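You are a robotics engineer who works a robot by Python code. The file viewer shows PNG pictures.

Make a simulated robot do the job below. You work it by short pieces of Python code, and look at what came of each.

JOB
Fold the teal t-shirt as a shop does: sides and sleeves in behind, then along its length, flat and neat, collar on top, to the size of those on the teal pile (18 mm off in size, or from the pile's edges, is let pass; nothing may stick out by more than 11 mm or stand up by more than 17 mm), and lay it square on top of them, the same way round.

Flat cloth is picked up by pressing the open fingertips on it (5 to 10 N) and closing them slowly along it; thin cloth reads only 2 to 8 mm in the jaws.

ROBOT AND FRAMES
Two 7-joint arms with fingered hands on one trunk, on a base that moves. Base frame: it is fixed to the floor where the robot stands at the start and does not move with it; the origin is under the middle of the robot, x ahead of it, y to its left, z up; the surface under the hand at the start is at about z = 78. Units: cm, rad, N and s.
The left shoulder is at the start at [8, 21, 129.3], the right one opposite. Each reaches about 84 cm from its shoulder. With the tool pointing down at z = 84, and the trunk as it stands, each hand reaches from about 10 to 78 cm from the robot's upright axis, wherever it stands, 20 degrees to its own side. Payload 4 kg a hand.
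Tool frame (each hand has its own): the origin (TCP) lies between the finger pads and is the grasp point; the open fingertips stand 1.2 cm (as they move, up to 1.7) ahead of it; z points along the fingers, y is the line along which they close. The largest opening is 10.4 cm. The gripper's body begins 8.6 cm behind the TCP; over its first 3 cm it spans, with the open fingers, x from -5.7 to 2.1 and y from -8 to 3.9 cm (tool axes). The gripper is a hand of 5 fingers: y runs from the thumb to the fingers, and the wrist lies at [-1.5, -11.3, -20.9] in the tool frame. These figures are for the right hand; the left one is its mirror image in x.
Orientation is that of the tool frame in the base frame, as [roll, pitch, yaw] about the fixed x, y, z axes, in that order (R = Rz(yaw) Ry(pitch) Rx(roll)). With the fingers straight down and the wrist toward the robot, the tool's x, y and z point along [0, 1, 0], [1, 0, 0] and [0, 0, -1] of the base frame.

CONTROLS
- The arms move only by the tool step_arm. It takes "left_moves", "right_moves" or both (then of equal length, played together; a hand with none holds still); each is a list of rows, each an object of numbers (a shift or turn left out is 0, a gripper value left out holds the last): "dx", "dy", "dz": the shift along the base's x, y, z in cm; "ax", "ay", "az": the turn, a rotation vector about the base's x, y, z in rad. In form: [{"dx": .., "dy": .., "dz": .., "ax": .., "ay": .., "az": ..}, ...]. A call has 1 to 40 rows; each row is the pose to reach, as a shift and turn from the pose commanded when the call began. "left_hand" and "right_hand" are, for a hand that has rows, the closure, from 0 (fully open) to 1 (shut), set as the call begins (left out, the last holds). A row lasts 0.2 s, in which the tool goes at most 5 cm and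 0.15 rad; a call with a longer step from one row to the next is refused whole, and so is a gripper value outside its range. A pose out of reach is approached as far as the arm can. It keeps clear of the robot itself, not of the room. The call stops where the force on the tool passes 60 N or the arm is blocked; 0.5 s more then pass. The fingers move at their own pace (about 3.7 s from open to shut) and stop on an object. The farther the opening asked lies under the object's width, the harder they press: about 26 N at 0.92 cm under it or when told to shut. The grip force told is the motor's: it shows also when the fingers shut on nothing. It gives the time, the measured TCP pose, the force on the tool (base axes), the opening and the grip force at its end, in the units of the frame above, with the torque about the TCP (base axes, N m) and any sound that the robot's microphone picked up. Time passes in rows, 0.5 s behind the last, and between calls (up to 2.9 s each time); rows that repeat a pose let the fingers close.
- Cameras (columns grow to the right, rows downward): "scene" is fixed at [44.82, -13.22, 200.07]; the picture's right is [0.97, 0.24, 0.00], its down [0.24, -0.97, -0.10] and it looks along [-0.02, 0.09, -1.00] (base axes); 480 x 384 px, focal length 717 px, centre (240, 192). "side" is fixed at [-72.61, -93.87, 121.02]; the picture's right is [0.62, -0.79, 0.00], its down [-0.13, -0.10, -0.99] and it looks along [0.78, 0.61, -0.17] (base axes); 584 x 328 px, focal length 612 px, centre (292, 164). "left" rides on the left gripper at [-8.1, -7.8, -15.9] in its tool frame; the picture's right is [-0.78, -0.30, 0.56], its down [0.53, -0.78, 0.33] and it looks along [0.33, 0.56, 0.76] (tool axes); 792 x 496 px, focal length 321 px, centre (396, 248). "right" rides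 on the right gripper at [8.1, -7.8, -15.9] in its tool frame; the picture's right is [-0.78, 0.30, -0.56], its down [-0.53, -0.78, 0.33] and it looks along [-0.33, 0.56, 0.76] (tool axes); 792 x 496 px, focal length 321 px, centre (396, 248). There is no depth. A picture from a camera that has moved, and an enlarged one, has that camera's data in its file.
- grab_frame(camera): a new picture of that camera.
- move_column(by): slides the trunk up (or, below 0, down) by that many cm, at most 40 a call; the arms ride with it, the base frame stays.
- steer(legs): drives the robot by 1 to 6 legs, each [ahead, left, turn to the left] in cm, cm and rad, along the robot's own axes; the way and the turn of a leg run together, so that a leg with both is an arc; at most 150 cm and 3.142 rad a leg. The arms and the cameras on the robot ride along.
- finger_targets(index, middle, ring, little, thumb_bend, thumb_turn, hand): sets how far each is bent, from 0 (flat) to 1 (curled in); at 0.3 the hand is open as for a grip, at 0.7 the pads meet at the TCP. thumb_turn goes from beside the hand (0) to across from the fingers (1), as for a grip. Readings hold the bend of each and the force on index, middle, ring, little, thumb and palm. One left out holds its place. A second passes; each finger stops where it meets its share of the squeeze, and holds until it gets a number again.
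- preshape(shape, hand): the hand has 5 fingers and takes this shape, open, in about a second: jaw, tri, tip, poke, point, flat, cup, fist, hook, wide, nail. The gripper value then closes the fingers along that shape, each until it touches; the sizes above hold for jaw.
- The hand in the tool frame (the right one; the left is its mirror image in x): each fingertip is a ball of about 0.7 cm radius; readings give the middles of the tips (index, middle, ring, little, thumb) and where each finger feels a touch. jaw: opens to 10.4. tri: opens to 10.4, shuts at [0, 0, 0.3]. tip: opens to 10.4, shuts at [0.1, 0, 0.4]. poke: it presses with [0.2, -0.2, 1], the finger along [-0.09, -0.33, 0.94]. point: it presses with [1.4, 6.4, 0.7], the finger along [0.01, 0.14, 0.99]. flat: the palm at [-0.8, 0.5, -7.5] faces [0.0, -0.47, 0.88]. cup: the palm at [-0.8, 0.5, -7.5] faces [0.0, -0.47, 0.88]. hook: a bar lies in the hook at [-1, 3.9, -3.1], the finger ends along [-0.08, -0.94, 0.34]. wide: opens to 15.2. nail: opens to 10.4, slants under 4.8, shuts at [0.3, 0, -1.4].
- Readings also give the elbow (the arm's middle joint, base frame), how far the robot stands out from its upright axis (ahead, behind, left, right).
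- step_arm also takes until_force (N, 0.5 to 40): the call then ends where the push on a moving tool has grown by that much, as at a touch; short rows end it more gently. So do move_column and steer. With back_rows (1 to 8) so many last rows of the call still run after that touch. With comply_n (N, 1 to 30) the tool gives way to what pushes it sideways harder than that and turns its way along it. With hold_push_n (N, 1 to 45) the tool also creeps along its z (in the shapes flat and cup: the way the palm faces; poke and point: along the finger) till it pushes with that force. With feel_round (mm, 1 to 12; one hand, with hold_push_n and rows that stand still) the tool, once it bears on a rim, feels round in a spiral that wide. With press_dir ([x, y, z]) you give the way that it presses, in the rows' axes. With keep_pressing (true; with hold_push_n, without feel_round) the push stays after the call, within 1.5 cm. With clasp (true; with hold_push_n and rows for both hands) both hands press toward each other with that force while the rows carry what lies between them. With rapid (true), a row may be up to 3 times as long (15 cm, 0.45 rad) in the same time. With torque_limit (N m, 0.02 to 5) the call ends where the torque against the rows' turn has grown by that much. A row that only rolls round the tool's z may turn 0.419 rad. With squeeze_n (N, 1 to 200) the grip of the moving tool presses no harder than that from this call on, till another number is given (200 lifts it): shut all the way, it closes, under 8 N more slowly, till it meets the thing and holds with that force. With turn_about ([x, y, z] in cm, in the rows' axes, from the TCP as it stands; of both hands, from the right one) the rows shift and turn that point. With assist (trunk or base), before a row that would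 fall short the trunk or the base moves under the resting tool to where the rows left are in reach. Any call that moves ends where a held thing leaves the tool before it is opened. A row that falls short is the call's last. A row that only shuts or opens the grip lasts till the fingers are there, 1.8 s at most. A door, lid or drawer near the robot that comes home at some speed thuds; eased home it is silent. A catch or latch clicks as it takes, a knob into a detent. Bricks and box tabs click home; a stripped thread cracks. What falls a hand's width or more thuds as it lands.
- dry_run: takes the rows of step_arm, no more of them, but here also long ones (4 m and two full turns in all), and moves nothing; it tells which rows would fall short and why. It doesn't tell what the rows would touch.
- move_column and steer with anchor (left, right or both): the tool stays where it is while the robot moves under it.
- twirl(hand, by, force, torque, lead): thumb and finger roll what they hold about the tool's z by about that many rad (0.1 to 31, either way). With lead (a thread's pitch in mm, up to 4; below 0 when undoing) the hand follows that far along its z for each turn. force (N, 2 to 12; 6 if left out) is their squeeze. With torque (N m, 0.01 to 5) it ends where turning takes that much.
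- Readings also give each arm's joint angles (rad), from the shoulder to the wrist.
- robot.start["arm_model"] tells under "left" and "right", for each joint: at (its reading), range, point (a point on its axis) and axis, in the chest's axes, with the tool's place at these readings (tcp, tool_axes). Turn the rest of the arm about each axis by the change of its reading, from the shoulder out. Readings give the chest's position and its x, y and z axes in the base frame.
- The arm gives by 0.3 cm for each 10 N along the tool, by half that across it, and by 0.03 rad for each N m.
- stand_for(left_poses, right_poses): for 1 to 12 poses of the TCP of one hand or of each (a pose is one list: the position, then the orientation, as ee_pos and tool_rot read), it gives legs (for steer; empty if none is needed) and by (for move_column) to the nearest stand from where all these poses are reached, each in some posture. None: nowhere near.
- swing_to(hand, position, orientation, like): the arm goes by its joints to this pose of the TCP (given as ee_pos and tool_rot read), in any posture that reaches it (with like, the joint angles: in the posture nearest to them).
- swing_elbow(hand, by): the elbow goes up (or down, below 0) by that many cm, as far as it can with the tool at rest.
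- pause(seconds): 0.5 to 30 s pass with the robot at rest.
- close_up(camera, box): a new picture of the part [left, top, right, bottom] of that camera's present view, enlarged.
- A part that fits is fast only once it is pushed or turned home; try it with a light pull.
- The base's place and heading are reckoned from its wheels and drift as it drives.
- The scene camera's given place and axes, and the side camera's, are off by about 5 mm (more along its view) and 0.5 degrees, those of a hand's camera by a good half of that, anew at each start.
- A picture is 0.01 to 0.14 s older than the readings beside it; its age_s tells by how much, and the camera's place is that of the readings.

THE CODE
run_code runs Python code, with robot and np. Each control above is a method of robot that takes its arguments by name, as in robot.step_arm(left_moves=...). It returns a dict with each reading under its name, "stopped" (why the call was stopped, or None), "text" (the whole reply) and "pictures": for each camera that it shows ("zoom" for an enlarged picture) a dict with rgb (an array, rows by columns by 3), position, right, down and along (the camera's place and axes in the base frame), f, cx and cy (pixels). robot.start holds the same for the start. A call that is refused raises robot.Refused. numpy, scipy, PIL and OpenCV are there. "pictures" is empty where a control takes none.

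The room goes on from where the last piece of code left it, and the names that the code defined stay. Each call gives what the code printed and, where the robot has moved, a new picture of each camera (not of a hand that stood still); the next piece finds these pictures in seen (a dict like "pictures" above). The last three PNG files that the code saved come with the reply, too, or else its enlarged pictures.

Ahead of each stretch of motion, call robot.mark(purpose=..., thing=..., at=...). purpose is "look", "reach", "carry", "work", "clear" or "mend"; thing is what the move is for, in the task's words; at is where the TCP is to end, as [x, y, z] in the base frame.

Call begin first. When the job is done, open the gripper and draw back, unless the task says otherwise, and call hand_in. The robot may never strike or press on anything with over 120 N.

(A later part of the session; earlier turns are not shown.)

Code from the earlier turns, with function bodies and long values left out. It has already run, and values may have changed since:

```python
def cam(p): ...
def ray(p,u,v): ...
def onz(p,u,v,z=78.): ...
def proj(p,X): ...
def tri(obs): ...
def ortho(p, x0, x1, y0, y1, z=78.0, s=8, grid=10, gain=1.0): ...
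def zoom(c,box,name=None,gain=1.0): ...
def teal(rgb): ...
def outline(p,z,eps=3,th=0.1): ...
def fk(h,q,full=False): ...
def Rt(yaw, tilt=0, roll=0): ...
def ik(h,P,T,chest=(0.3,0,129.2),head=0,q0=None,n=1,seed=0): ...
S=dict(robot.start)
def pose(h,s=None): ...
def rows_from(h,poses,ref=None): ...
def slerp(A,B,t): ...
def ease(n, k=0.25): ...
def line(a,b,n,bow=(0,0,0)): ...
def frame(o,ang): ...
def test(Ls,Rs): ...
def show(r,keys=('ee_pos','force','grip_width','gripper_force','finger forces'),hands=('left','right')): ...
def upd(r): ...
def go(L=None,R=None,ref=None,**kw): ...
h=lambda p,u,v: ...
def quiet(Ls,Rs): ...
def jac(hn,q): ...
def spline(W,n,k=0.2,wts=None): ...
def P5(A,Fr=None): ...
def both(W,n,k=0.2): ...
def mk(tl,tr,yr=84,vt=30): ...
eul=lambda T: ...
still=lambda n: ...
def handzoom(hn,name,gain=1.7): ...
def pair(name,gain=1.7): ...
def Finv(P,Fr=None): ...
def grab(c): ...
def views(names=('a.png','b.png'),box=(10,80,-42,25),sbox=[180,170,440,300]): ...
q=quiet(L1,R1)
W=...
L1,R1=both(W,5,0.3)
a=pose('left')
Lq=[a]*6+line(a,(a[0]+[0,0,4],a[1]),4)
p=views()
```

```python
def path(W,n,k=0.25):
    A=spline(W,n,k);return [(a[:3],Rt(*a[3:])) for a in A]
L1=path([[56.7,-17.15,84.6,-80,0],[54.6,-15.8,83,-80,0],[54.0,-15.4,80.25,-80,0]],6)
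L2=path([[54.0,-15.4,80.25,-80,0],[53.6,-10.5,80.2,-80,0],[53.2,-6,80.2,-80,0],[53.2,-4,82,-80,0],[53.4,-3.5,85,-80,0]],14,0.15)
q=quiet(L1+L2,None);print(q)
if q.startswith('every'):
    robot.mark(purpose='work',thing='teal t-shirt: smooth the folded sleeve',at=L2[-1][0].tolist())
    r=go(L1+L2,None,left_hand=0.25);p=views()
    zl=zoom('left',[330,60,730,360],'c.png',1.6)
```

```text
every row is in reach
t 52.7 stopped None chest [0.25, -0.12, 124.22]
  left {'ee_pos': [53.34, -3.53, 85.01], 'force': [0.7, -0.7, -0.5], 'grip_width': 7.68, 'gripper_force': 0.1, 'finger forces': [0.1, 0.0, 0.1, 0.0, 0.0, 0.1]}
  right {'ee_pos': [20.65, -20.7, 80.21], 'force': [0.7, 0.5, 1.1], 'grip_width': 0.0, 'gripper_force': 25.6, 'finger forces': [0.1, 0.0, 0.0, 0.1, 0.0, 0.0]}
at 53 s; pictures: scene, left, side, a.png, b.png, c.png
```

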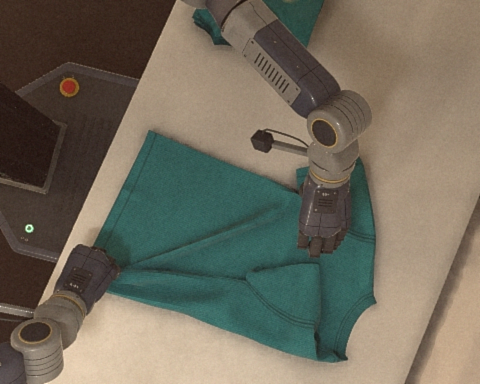

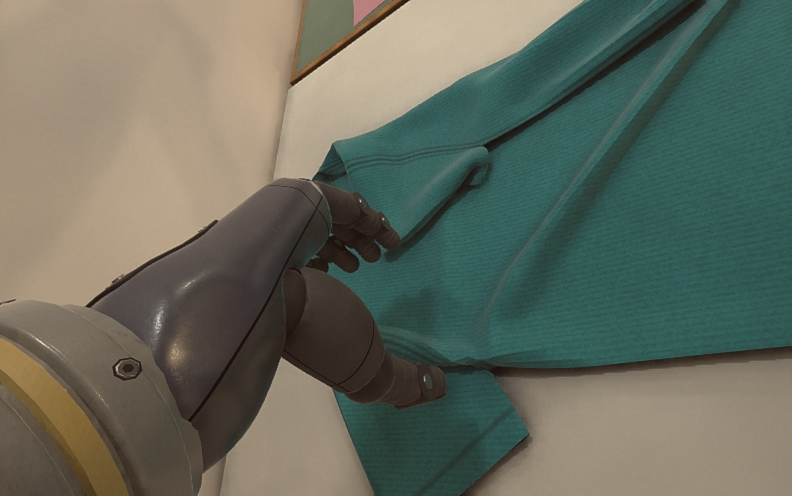

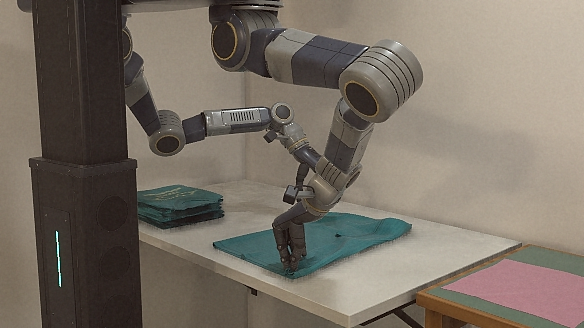

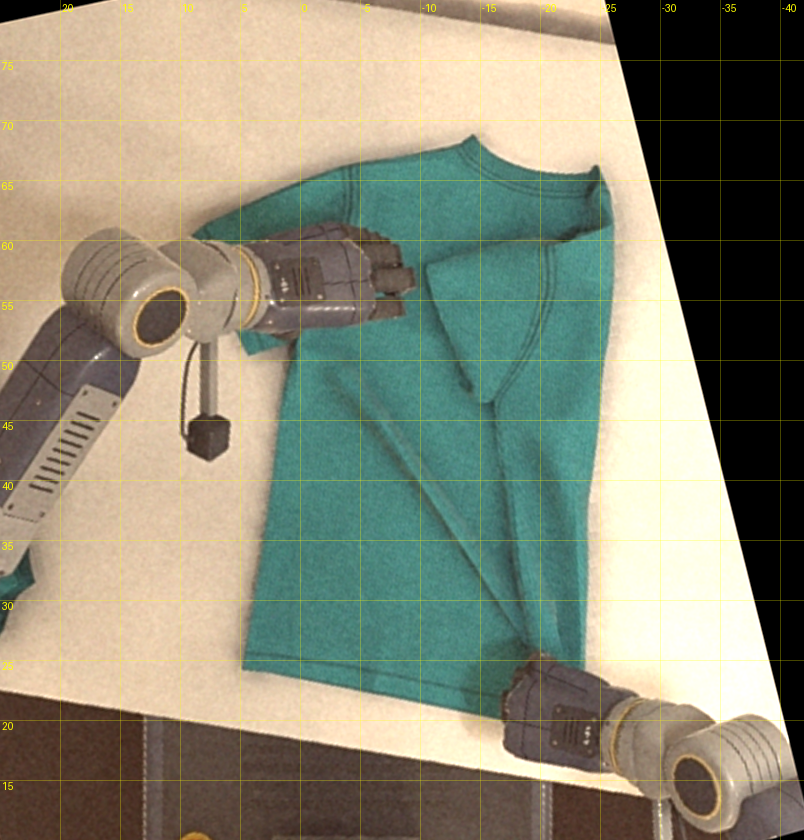

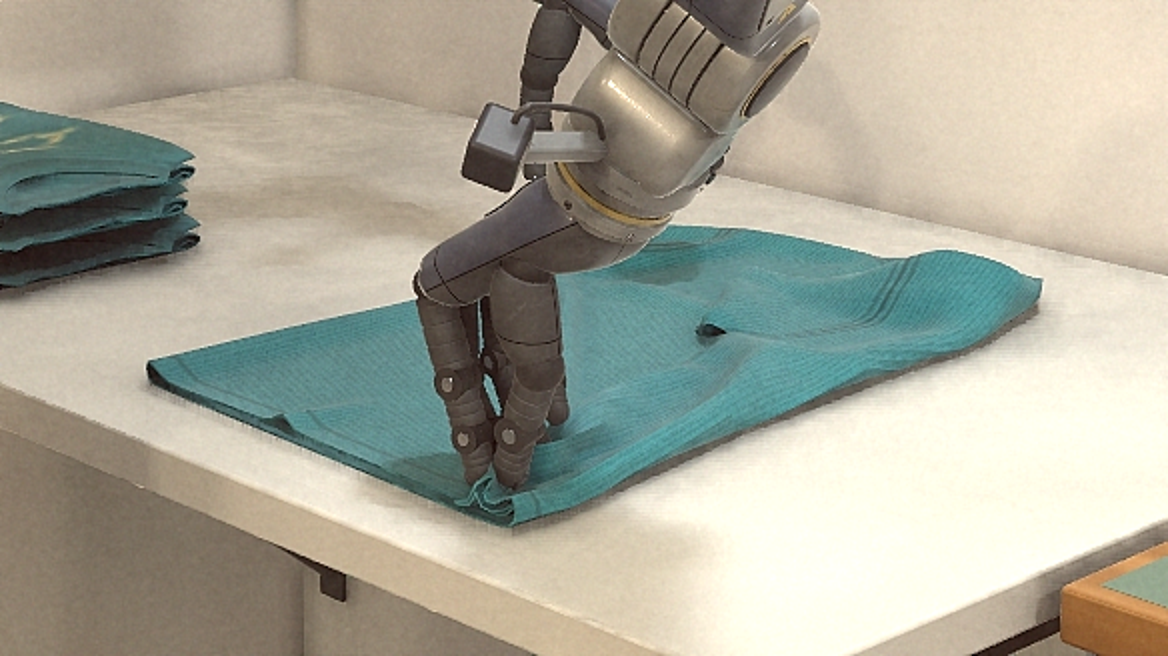

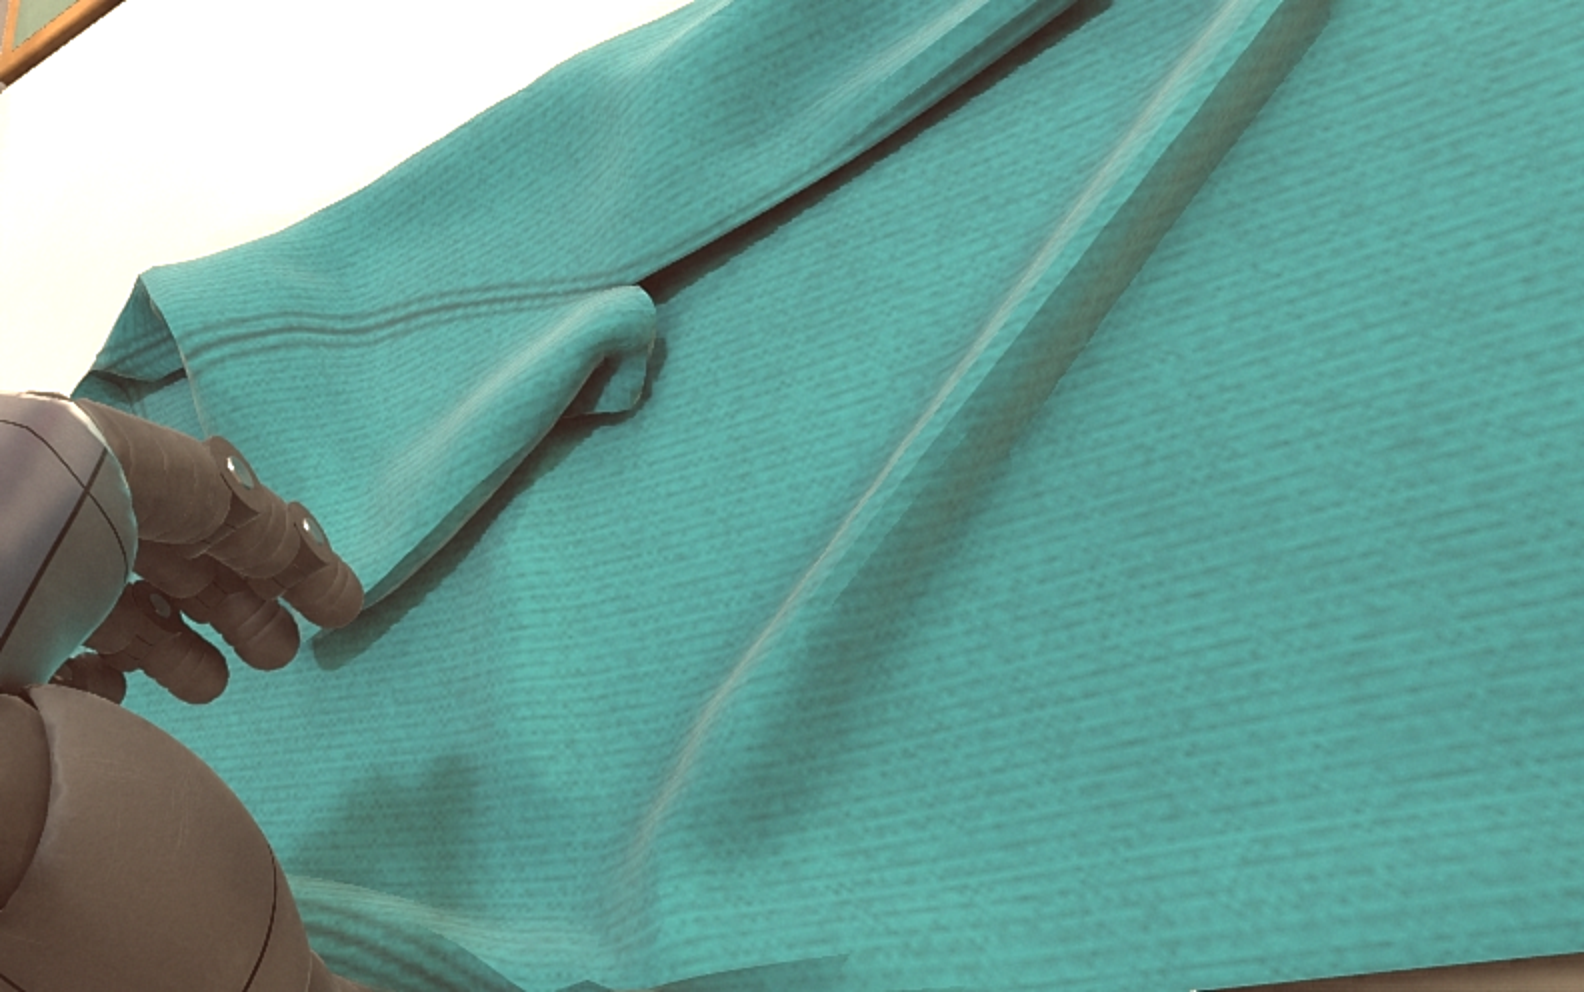

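```python
robot.mark(purpose='clear',thing='teal t-shirt: lay the hem corner flat and let go',at=[21,-18.9,79.6])
r=upd(robot.step_arm(right_moves=still(6),hold_push_n=4));show(r,hands=['right'])
Vd=np.array([np.sin(np.radians(6)),np.cos(np.radians(6)),0])
def spread_rows(dvec,total,n=7,tail=2):
    out=[]
    for i in range(n+tail):
        d=np.array(dvec)*total*min(1,(i+1)/n);out.append(dict(dx=float(d[0]),dy=float(d[1]),dz=0.0))
    return out
r=upd(robot.step_arm(right_moves=spread_rows(Vd,1.9),right_hand=0.62));show(r,hands=['right'])
zr=zoom('right',[252,200,492,400],'a.png',1.7)
zs=zoom('side',[240,220,337,285],'b.png',1.5)
```

```text
t 54.3 stopped None chest [0.24, -0.12, 124.23]
  right {'ee_pos': [20.62, -20.68, 79.86], 'force': [0.4, 0.0, 1.4], 'grip_width': 0.0, 'gripper_force': 25.8, 'finger forces': [0.0, 0.0, 0.1, 0.0, 0.0, 0.0]}
t 56.2 stopped None chest [0.25, -0.12, 124.22]
  right {'ee_pos': [20.81, -18.82, 79.79], 'force': [1.9, -0.2, 0.6], 'grip_width': 3.98, 'gripper_force': 0.0, 'finger forces': [0.0, 0.0, 0.1, 0.1, 0.1, 0.0]}
at 56 s; pictures: scene, right, side, a.png, b.png
```

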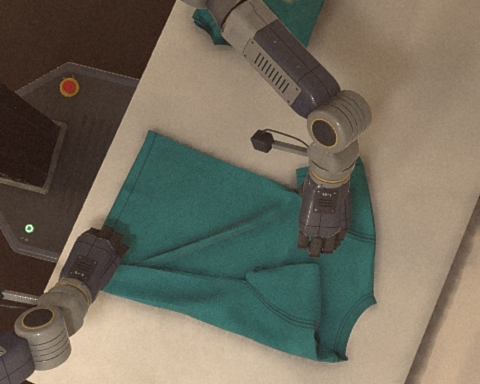

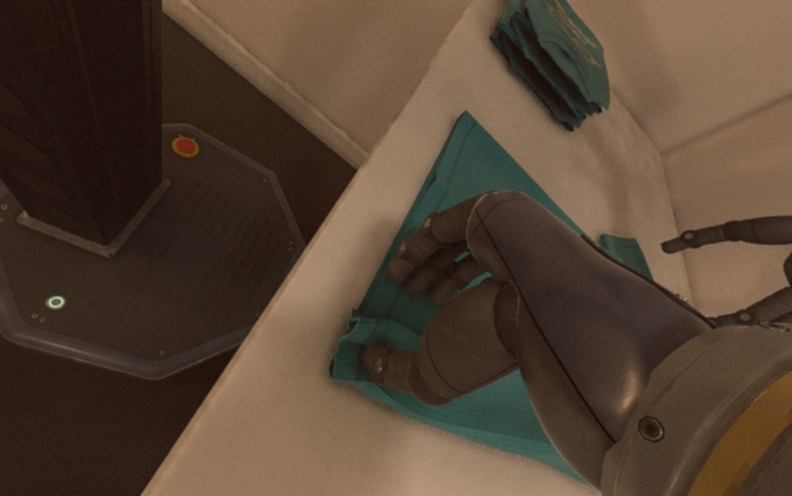

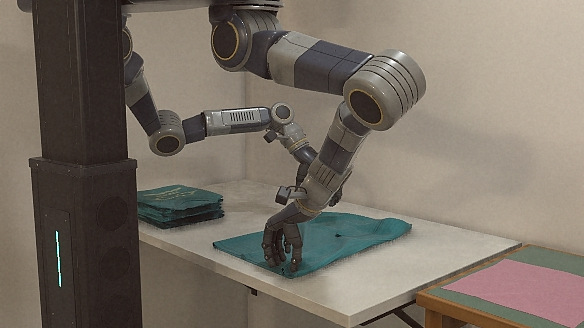

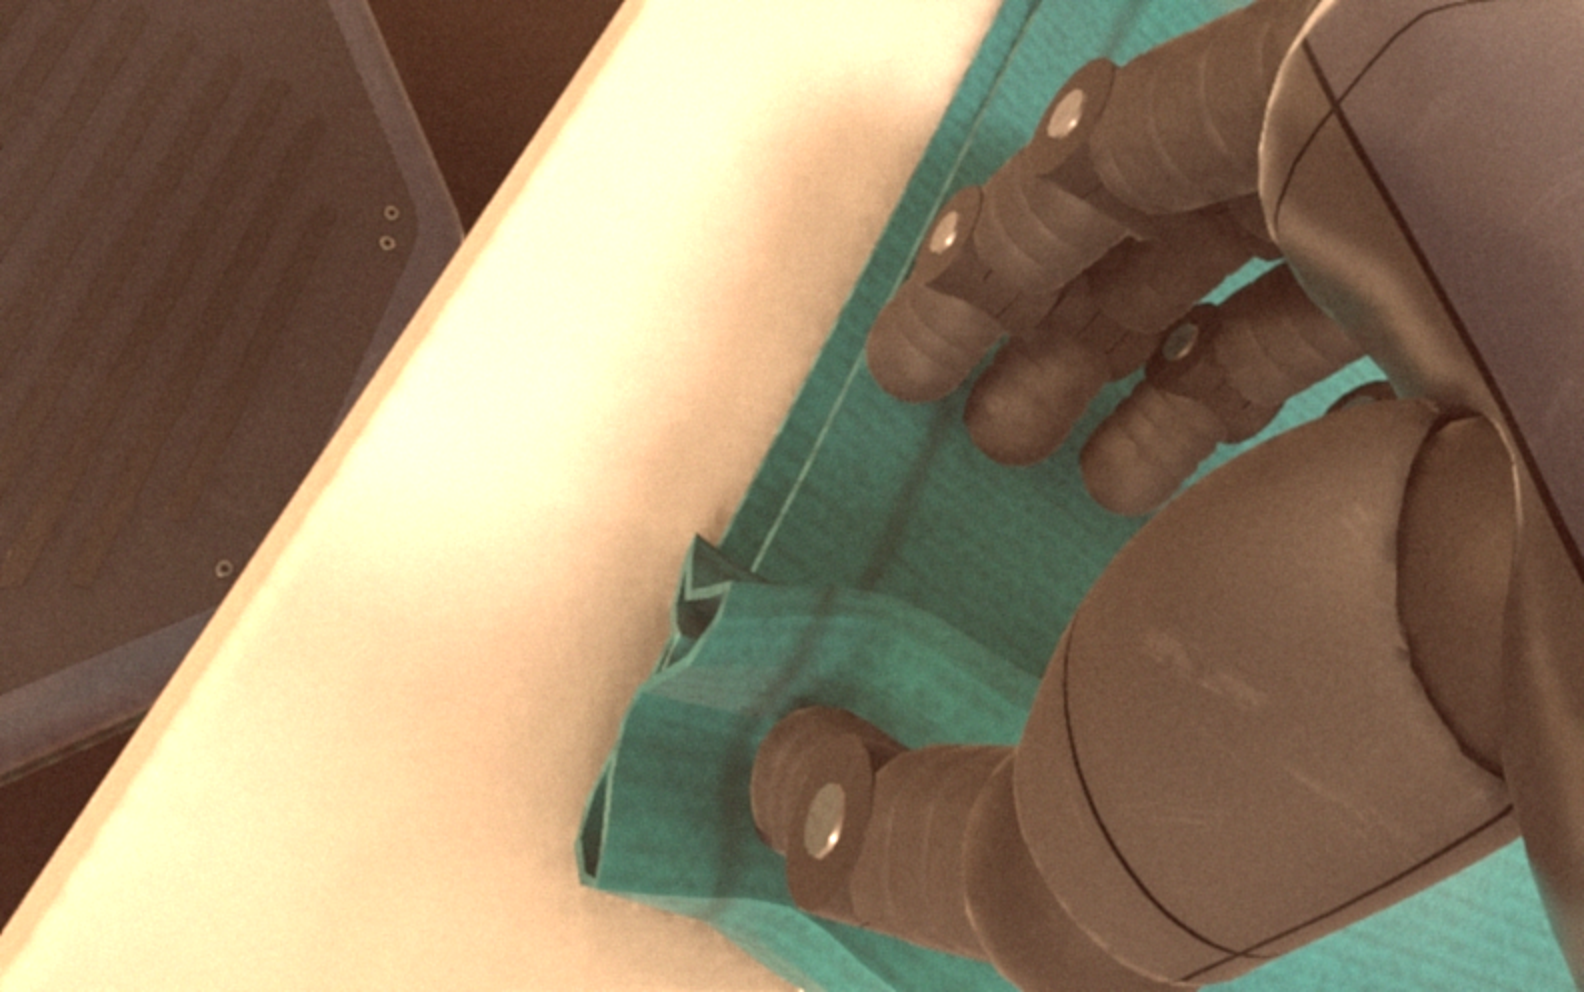

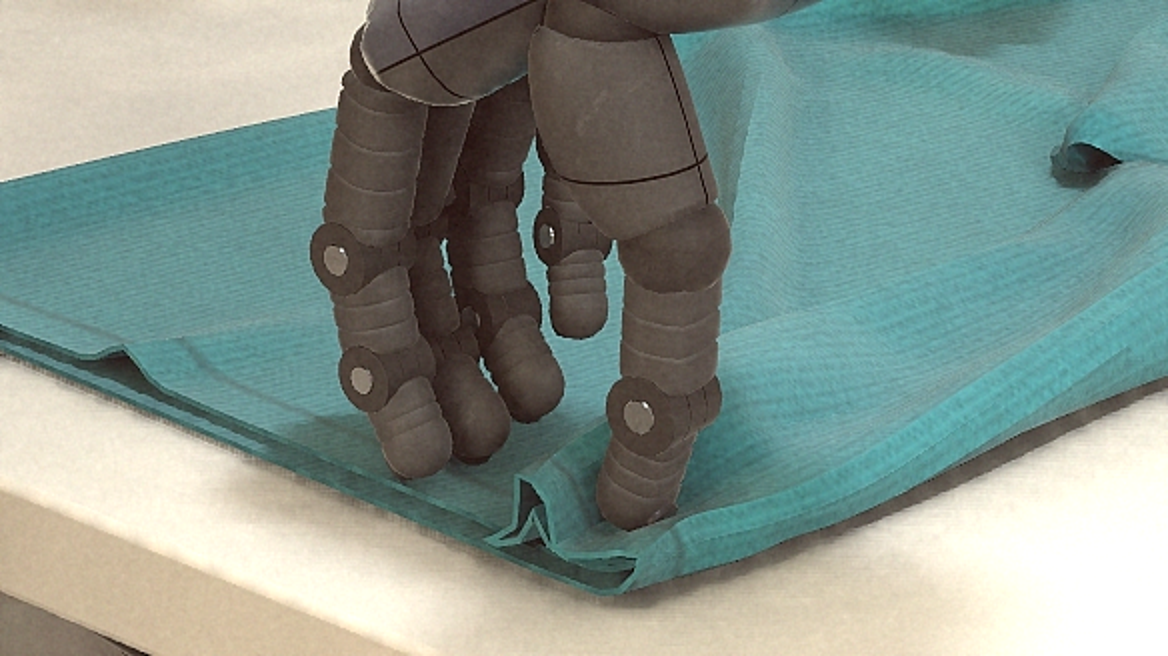

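```python
robot.mark(purpose='mend',thing='teal t-shirt: flatten the pinch ridge at the hem',at=[20.8,-18.7,79.4])
a=pose('right')
R1=[(a[0]+Vd*dv+[0,0,dz],a[1]) for dv,dz in [(-0.1,0.5),(-0.35,0.7),(-0.6,0.7),(-0.85,0.7),(-1.05,0.6),(-1.1,0.2),(-1.1,-0.25)]]
r=go(None,R1,right_hand=0.83)
zs=zoom('side',[240,220,337,285],'a.png',1.5)
r=upd(robot.step_arm(right_moves=still(6),hold_push_n=6));show(r,hands=['right'])
r=upd(robot.step_arm(right_moves=spread_rows(Vd,1.3,5,2),right_hand=0.58,hold_push_n=6));show(r,hands=['right'])
zs=zoom('side',[240,220,337,285],'b.png',1.5)
```

```text
t 58.1 stopped None chest [0.24, -0.12, 124.23]
  left {'ee_pos': [53.32, -3.53, 84.97], 'force': [0.7, -0.7, -0.5], 'grip_width': 7.68, 'gripper_force': 0.0, 'finger forces': [0.1, 0.0, 0.0, 0.1, 0.0, 0.0]}
  right {'ee_pos': [20.73, -19.97, 79.53], 'force': [1.1, 0.5, 1.5], 'grip_width': 1.29, 'gripper_force': 0.9, 'finger forces': [0.1, 0.0, 0.0, 0.0, 0.0, 0.1]}
t 59.8 stopped None chest [0.23, -0.11, 124.23]
  right {'ee_pos': [20.68, -19.89, 79.4], 'force': [2.0, -0.2, 6.8], 'grip_width': 1.27, 'gripper_force': 0.6, 'finger forces': [0.1, 0.0, 0.0, 0.1, 0.1, 0.1]}
t 61.8 stopped None chest [0.24, -0.08, 124.23]
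  right {'ee_pos': [20.85, -18.65, 79.36], 'force': [1.7, 1.6, 4.7], 'grip_width': 3.08, 'gripper_force': 2.2, 'finger forces': [0.1, 0.0, 0.0, 0.0, 0.0, 0.0]}
at 62 s; pictures: scene, right, side, a.png, b.png
```

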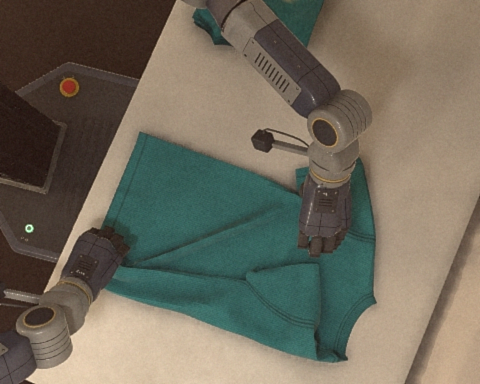

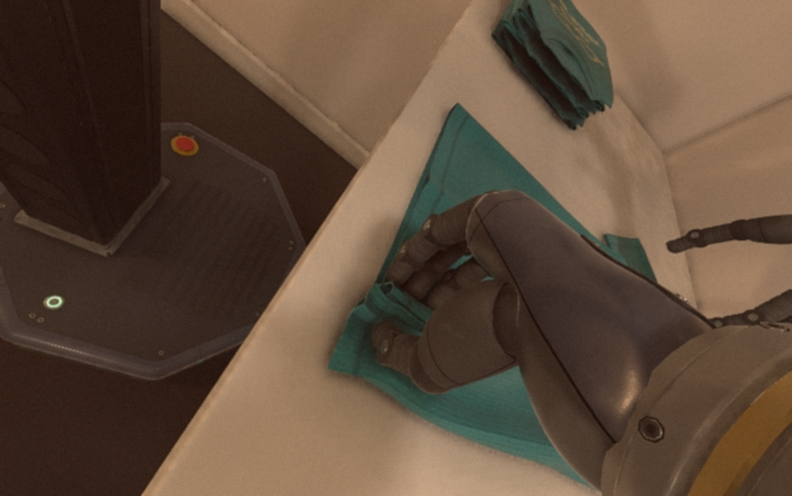

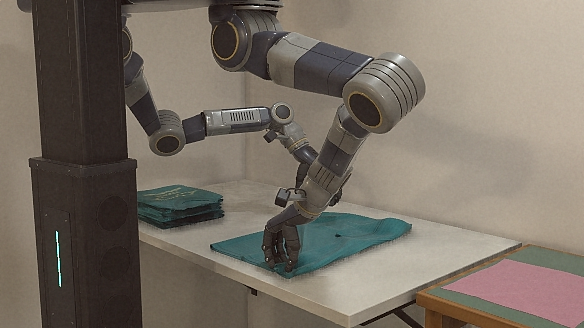

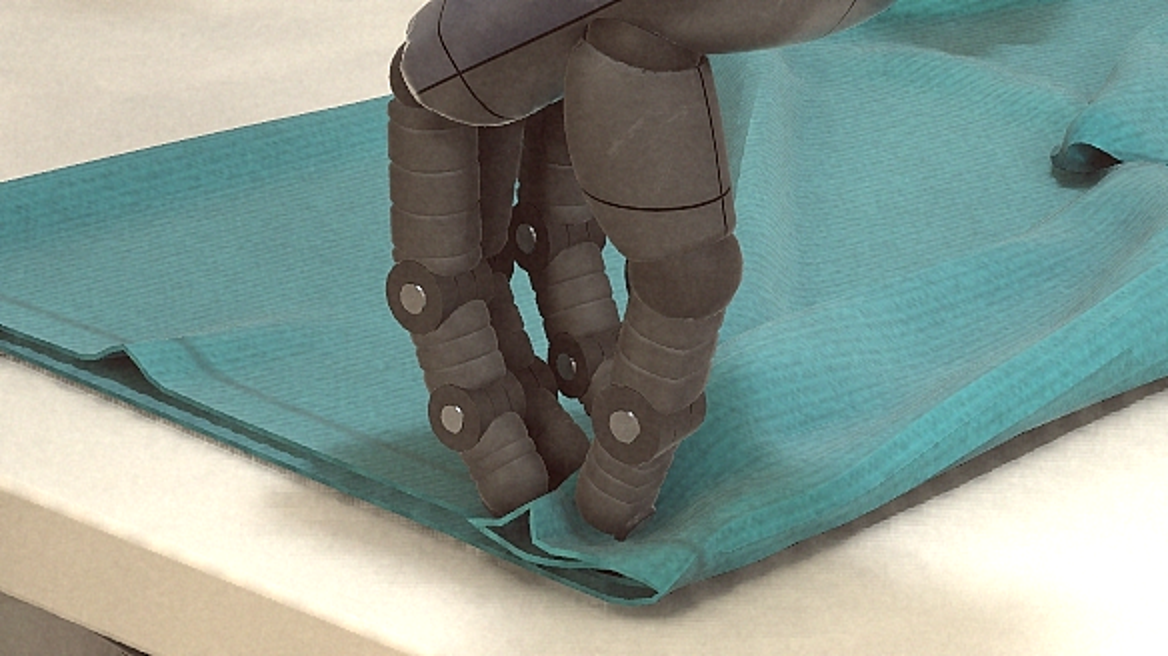

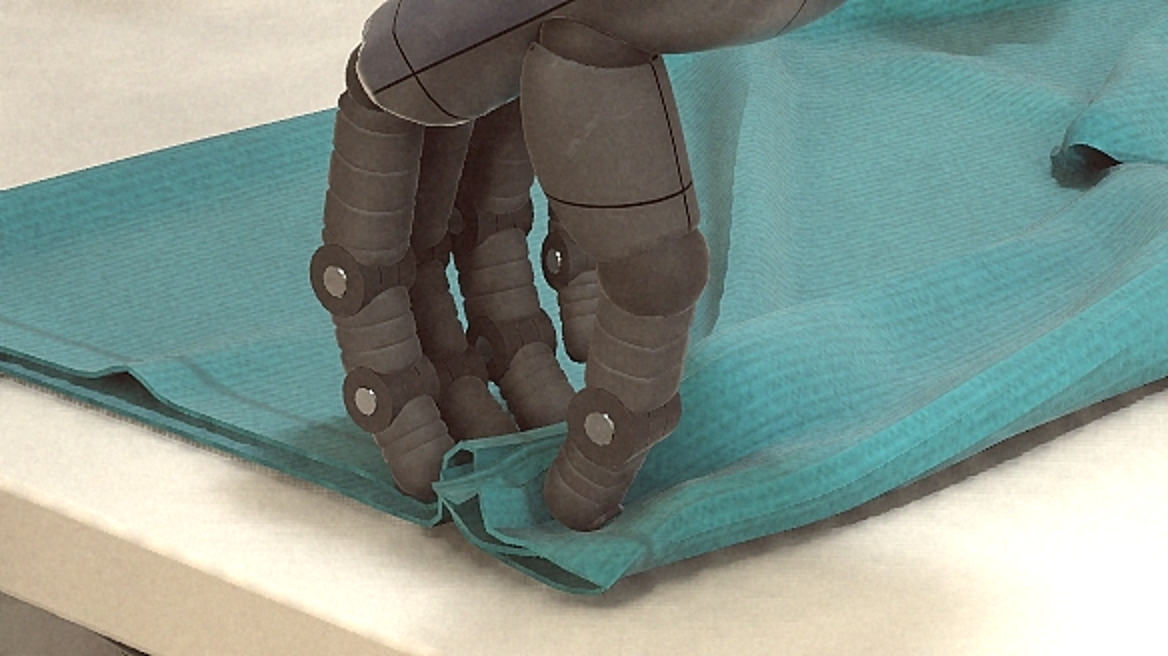

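```python
zr=zoom('right',[290,230,470,400],'a.png',1.5)
zs=zoom('side',[262,250,312,282],'b.png',1.5)
print(S['right_fingertips'],S['right_bend'])
zc=zoom('scene',[70,110,270,330],'c.png',1.5)
```

```text
[[0.63, 2.33, 0.39], [-1.05, 2.23, 0.41], [-2.82, 2.07, 0.02], [-4.38, 2.31, -1.3], [0.09, -1.54, 0.17]] [0.57, 0.58, 0.6, 0.6, 0.61, 1.0]
at 62 s; pictures: a.png, b.png, c.png
```

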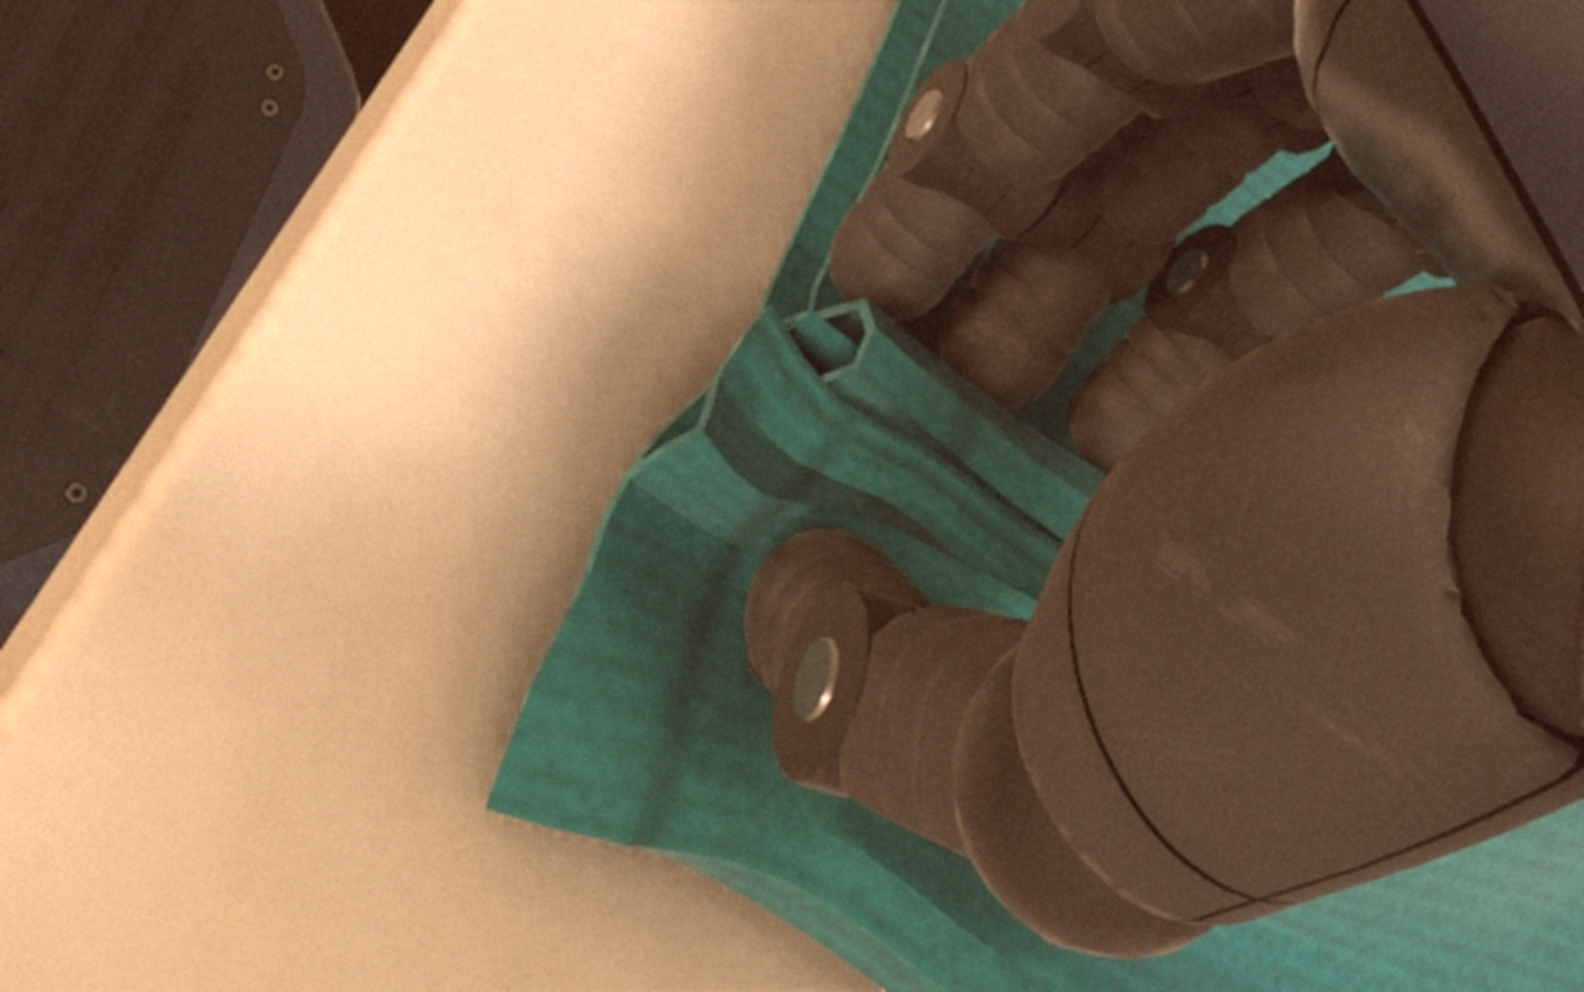

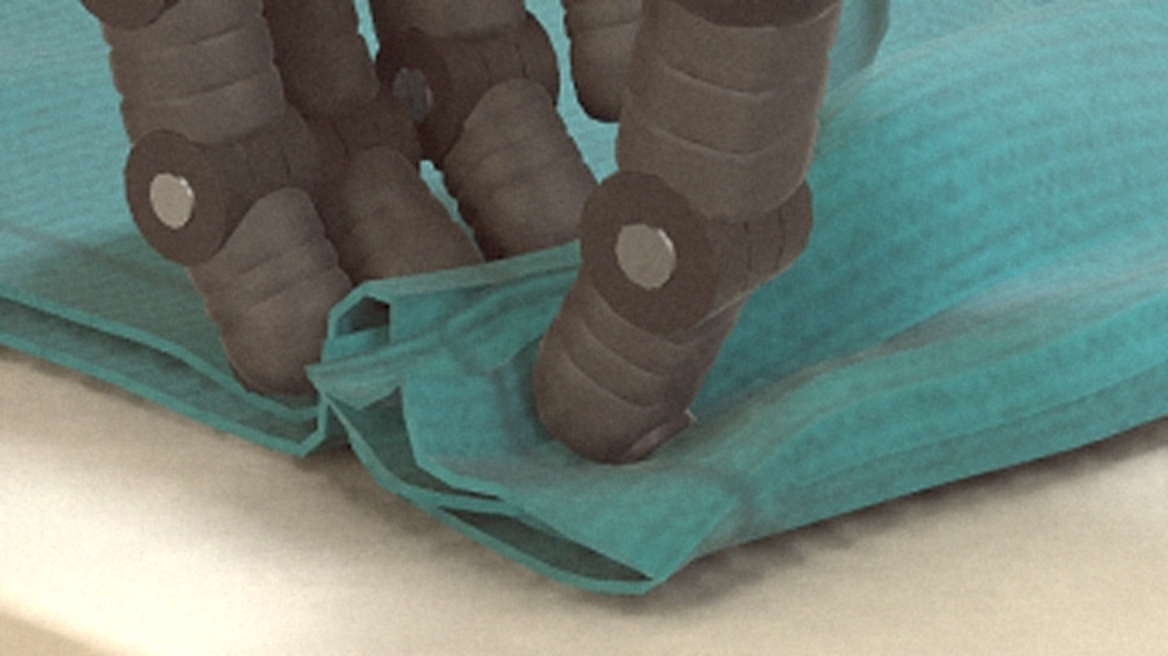

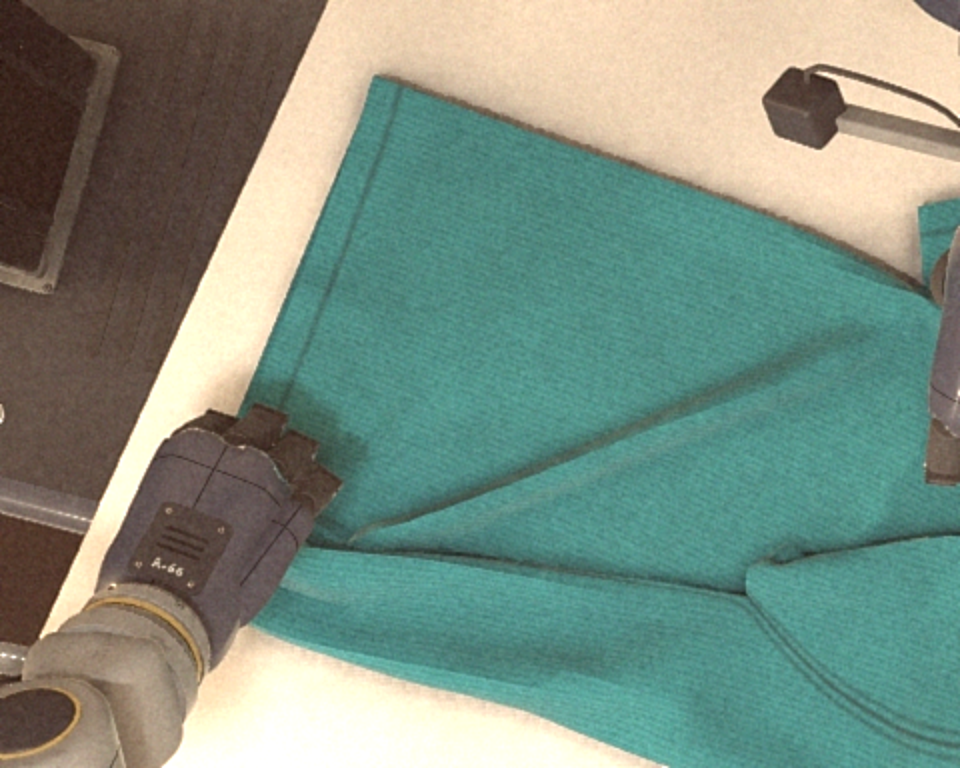

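```python
p=grab('scene');pr=grab('right')
print('cornerB scene',onz(zc,373/2,75/2,78.3),'right cam',onz(pr,457,103,78.3))
print('fold corner',onz(pr,329,368,78.8),onz(pr,329,368,78.3))
ortho(pr,12,42,-30,12,z=78.4,s=22,grid=2,gain=1.5).save('a.png')
a=pose('left');print(S['left_joint angles'],S['left_elbow'])
L1=path([[*a[0],-80,0],[38,1,88,-88,0],[26,2.2,85,-97,0],[24.3,2.3,80,-99,0]],14)
print(quiet(L1+[((25.3,4,79.3),Rt(-99)),((24.5,-2,85),Rt(-99)),((24,-7,82),Rt(-99)),((24,-7,82),Rt(-99,-20))],None))
```

```text
cornerB scene [22.64002103  4.17246052 78.3       ] right cam [23.28027778  5.47266449 78.3       ]
fold corner [ 18.41540949 -22.8507561   78.8       ] [ 18.61283835 -22.77144778  78.3       ]
[0.148, 0.817, -0.888, 1.045, 1.094, -1.189, -0.888] [28.5, 25.6, 102.8]
every row is in reach
at 62 s; pictures: scene, side, a.png
```

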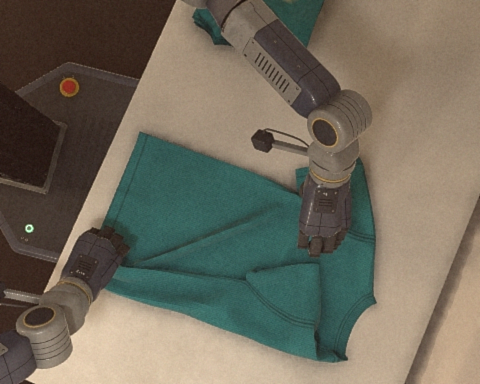

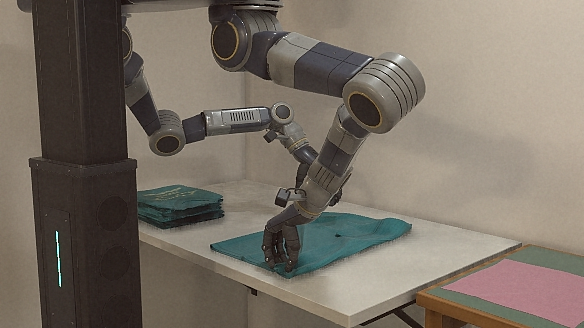

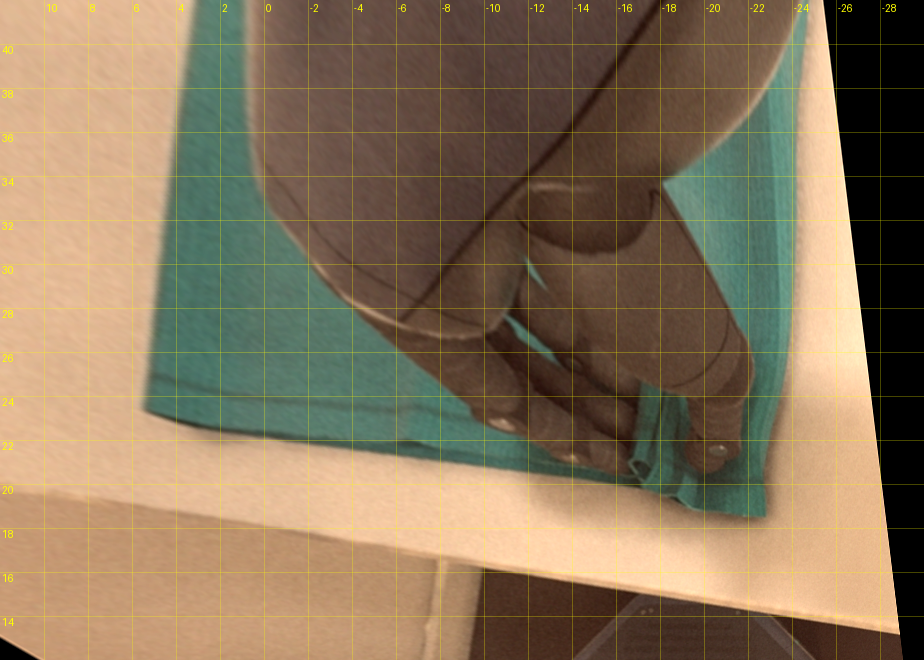

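```python
robot.mark(purpose='reach',thing='teal t-shirt: free hem corner',at=[24.2,1.85,79.3])
a=pose('left');b=pose('right')
L1=path([[*a[0],-80,0],[38,0.5,87,-88,0],[26,1.8,84,-97,0],[24.2,1.85,80.6,-98,0]],13)
th=np.array([0.09,-1.54,0.17]);pth=b[0]+b[1]@th
def about(b,local,T): 
    pw=b[0]+b[1]@local;return (pw-T@local,T)
R1=[about(b,th,slerp(b[1],Rt(84,8),t)) for t in ease(13)]
r=go(L1,R1,left_hand=0.73)
pl=grab('left');ortho(pl,16,34,-8,10,z=78.4,s=36,grid=1,gain=1.3).save('a.png')
print(S['left_fingertips'],S['left_elbow'],S['left_joint angles'])
```

```text
t 65.6 stopped None chest [0.06, -0.11, 124.26]
  left {'ee_pos': [24.18, 1.78, 80.58], 'force': [1.6, -0.5, -0.3], 'grip_width': 2.81, 'gripper_force': 0.0, 'finger forces': [0.0, 0.0, 0.0, 0.1, 0.1, 0.0]}
  right {'ee_pos': [20.84, -18.67, 79.64], 'force': [1.9, 0.7, 6.6], 'grip_width': 3.01, 'gripper_force': 0.4, 'finger forces': [0.1, 0.0, 0.1, 0.0, 0.0, 0.0]}
[[-0.55, 2.09, 0.35], [1.05, 1.99, 0.4], [2.83, 2.07, 0.07], [4.23, 2.4, -1.21], [0.0, -2.2, 0.27]] [-2.6, 13.4, 97.2] [0.737, -0.403, -0.843, 1.934, 0.346, -1.695, -1.606]
at 66 s; pictures: scene, right, left, side, a.png
```

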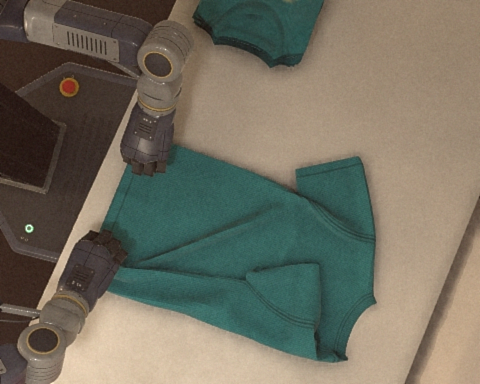

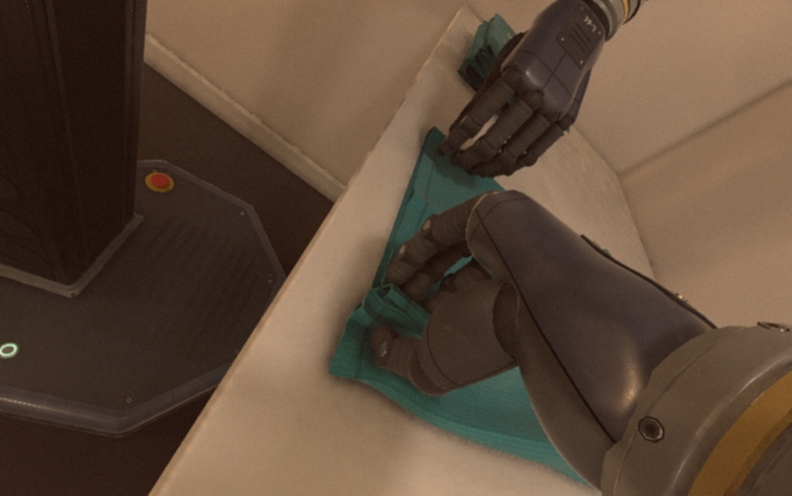

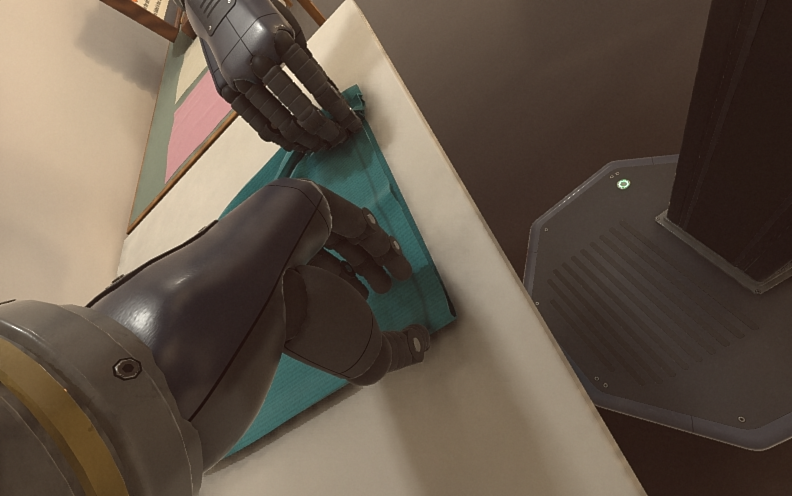

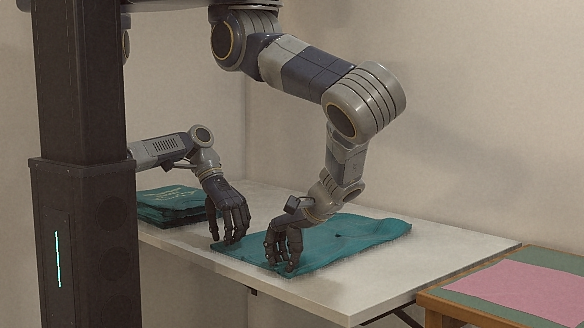

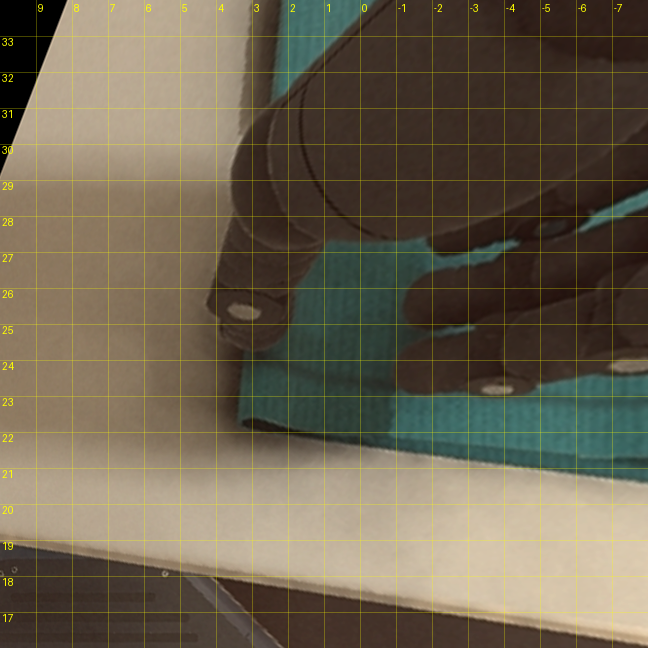

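```python
a=pose('left')
r=go(line(a,((24.0,1.2,79.45),Rt(-98)),3),None)
r=upd(robot.step_arm(left_moves=still(5),hold_push_n=5));show(r,hands=['left'])
robot.mark(purpose='mend',thing='teal t-shirt: pull the hem straight',at=[24.9,3.0,79.3])
def slide(d,n,tail=1):
    return [dict(dx=float(d[0]*t),dy=float(d[1]*t)) for t in list(ease(n,0.3))+[1]*tail]
r=upd(robot.step_arm(left_moves=slide((0.9,1.8),6),hold_push_n=5));show(r)
zs=zoom('side',[200,215,320,290],'a.png',1.5)
zr=zoom('right',[290,100,530,400],'b.png',1.5)
```

```text
t 66.7 stopped None chest [0.06, -0.11, 124.26]
  left {'ee_pos': [24.09, 1.2, 79.39], 'force': [0.1, 0.2, 0.9], 'grip_width': 2.81, 'gripper_force': 0.1, 'finger forces': [0.0, 0.1, 0.1, 0.1, 0.0, 0.0]}
  right {'ee_pos': [20.84, -18.67, 79.64], 'force': [2.0, 0.5, 6.6], 'grip_width': 3.01, 'gripper_force': 0.8, 'finger forces': [0.0, 0.0, 0.1, 0.0, 0.0, 0.1]}
t 68.2 stopped None chest [0.05, -0.1, 124.26]
  left {'ee_pos': [24.08, 1.19, 79.34], 'force': [1.2, 0.3, 5.8], 'grip_width': 2.71, 'gripper_force': 0.1, 'finger forces': [0.0, 0.0, 0.1, 0.0, 0.1, 0.0]}
t 69.7 stopped None chest [0.03, -0.12, 124.26]
  left {'ee_pos': [24.88, 2.84, 79.36], 'force': [-1.0, -2.3, 5.2], 'grip_width': 2.69, 'gripper_force': 0.0, 'finger forces': [0.0, 0.1, 0.0, 0.0, 0.0, 0.0]}
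  right {'ee_pos': [20.83, -18.68, 79.64], 'force': [2.2, 0.5, 6.5], 'grip_width': 3.01, 'gripper_force': 0.3, 'finger forces': [0.1, 0.1, 0.0, 0.0, 0.0, 0.1]}
at 70 s; pictures: scene, left, side, a.png, b.png
```

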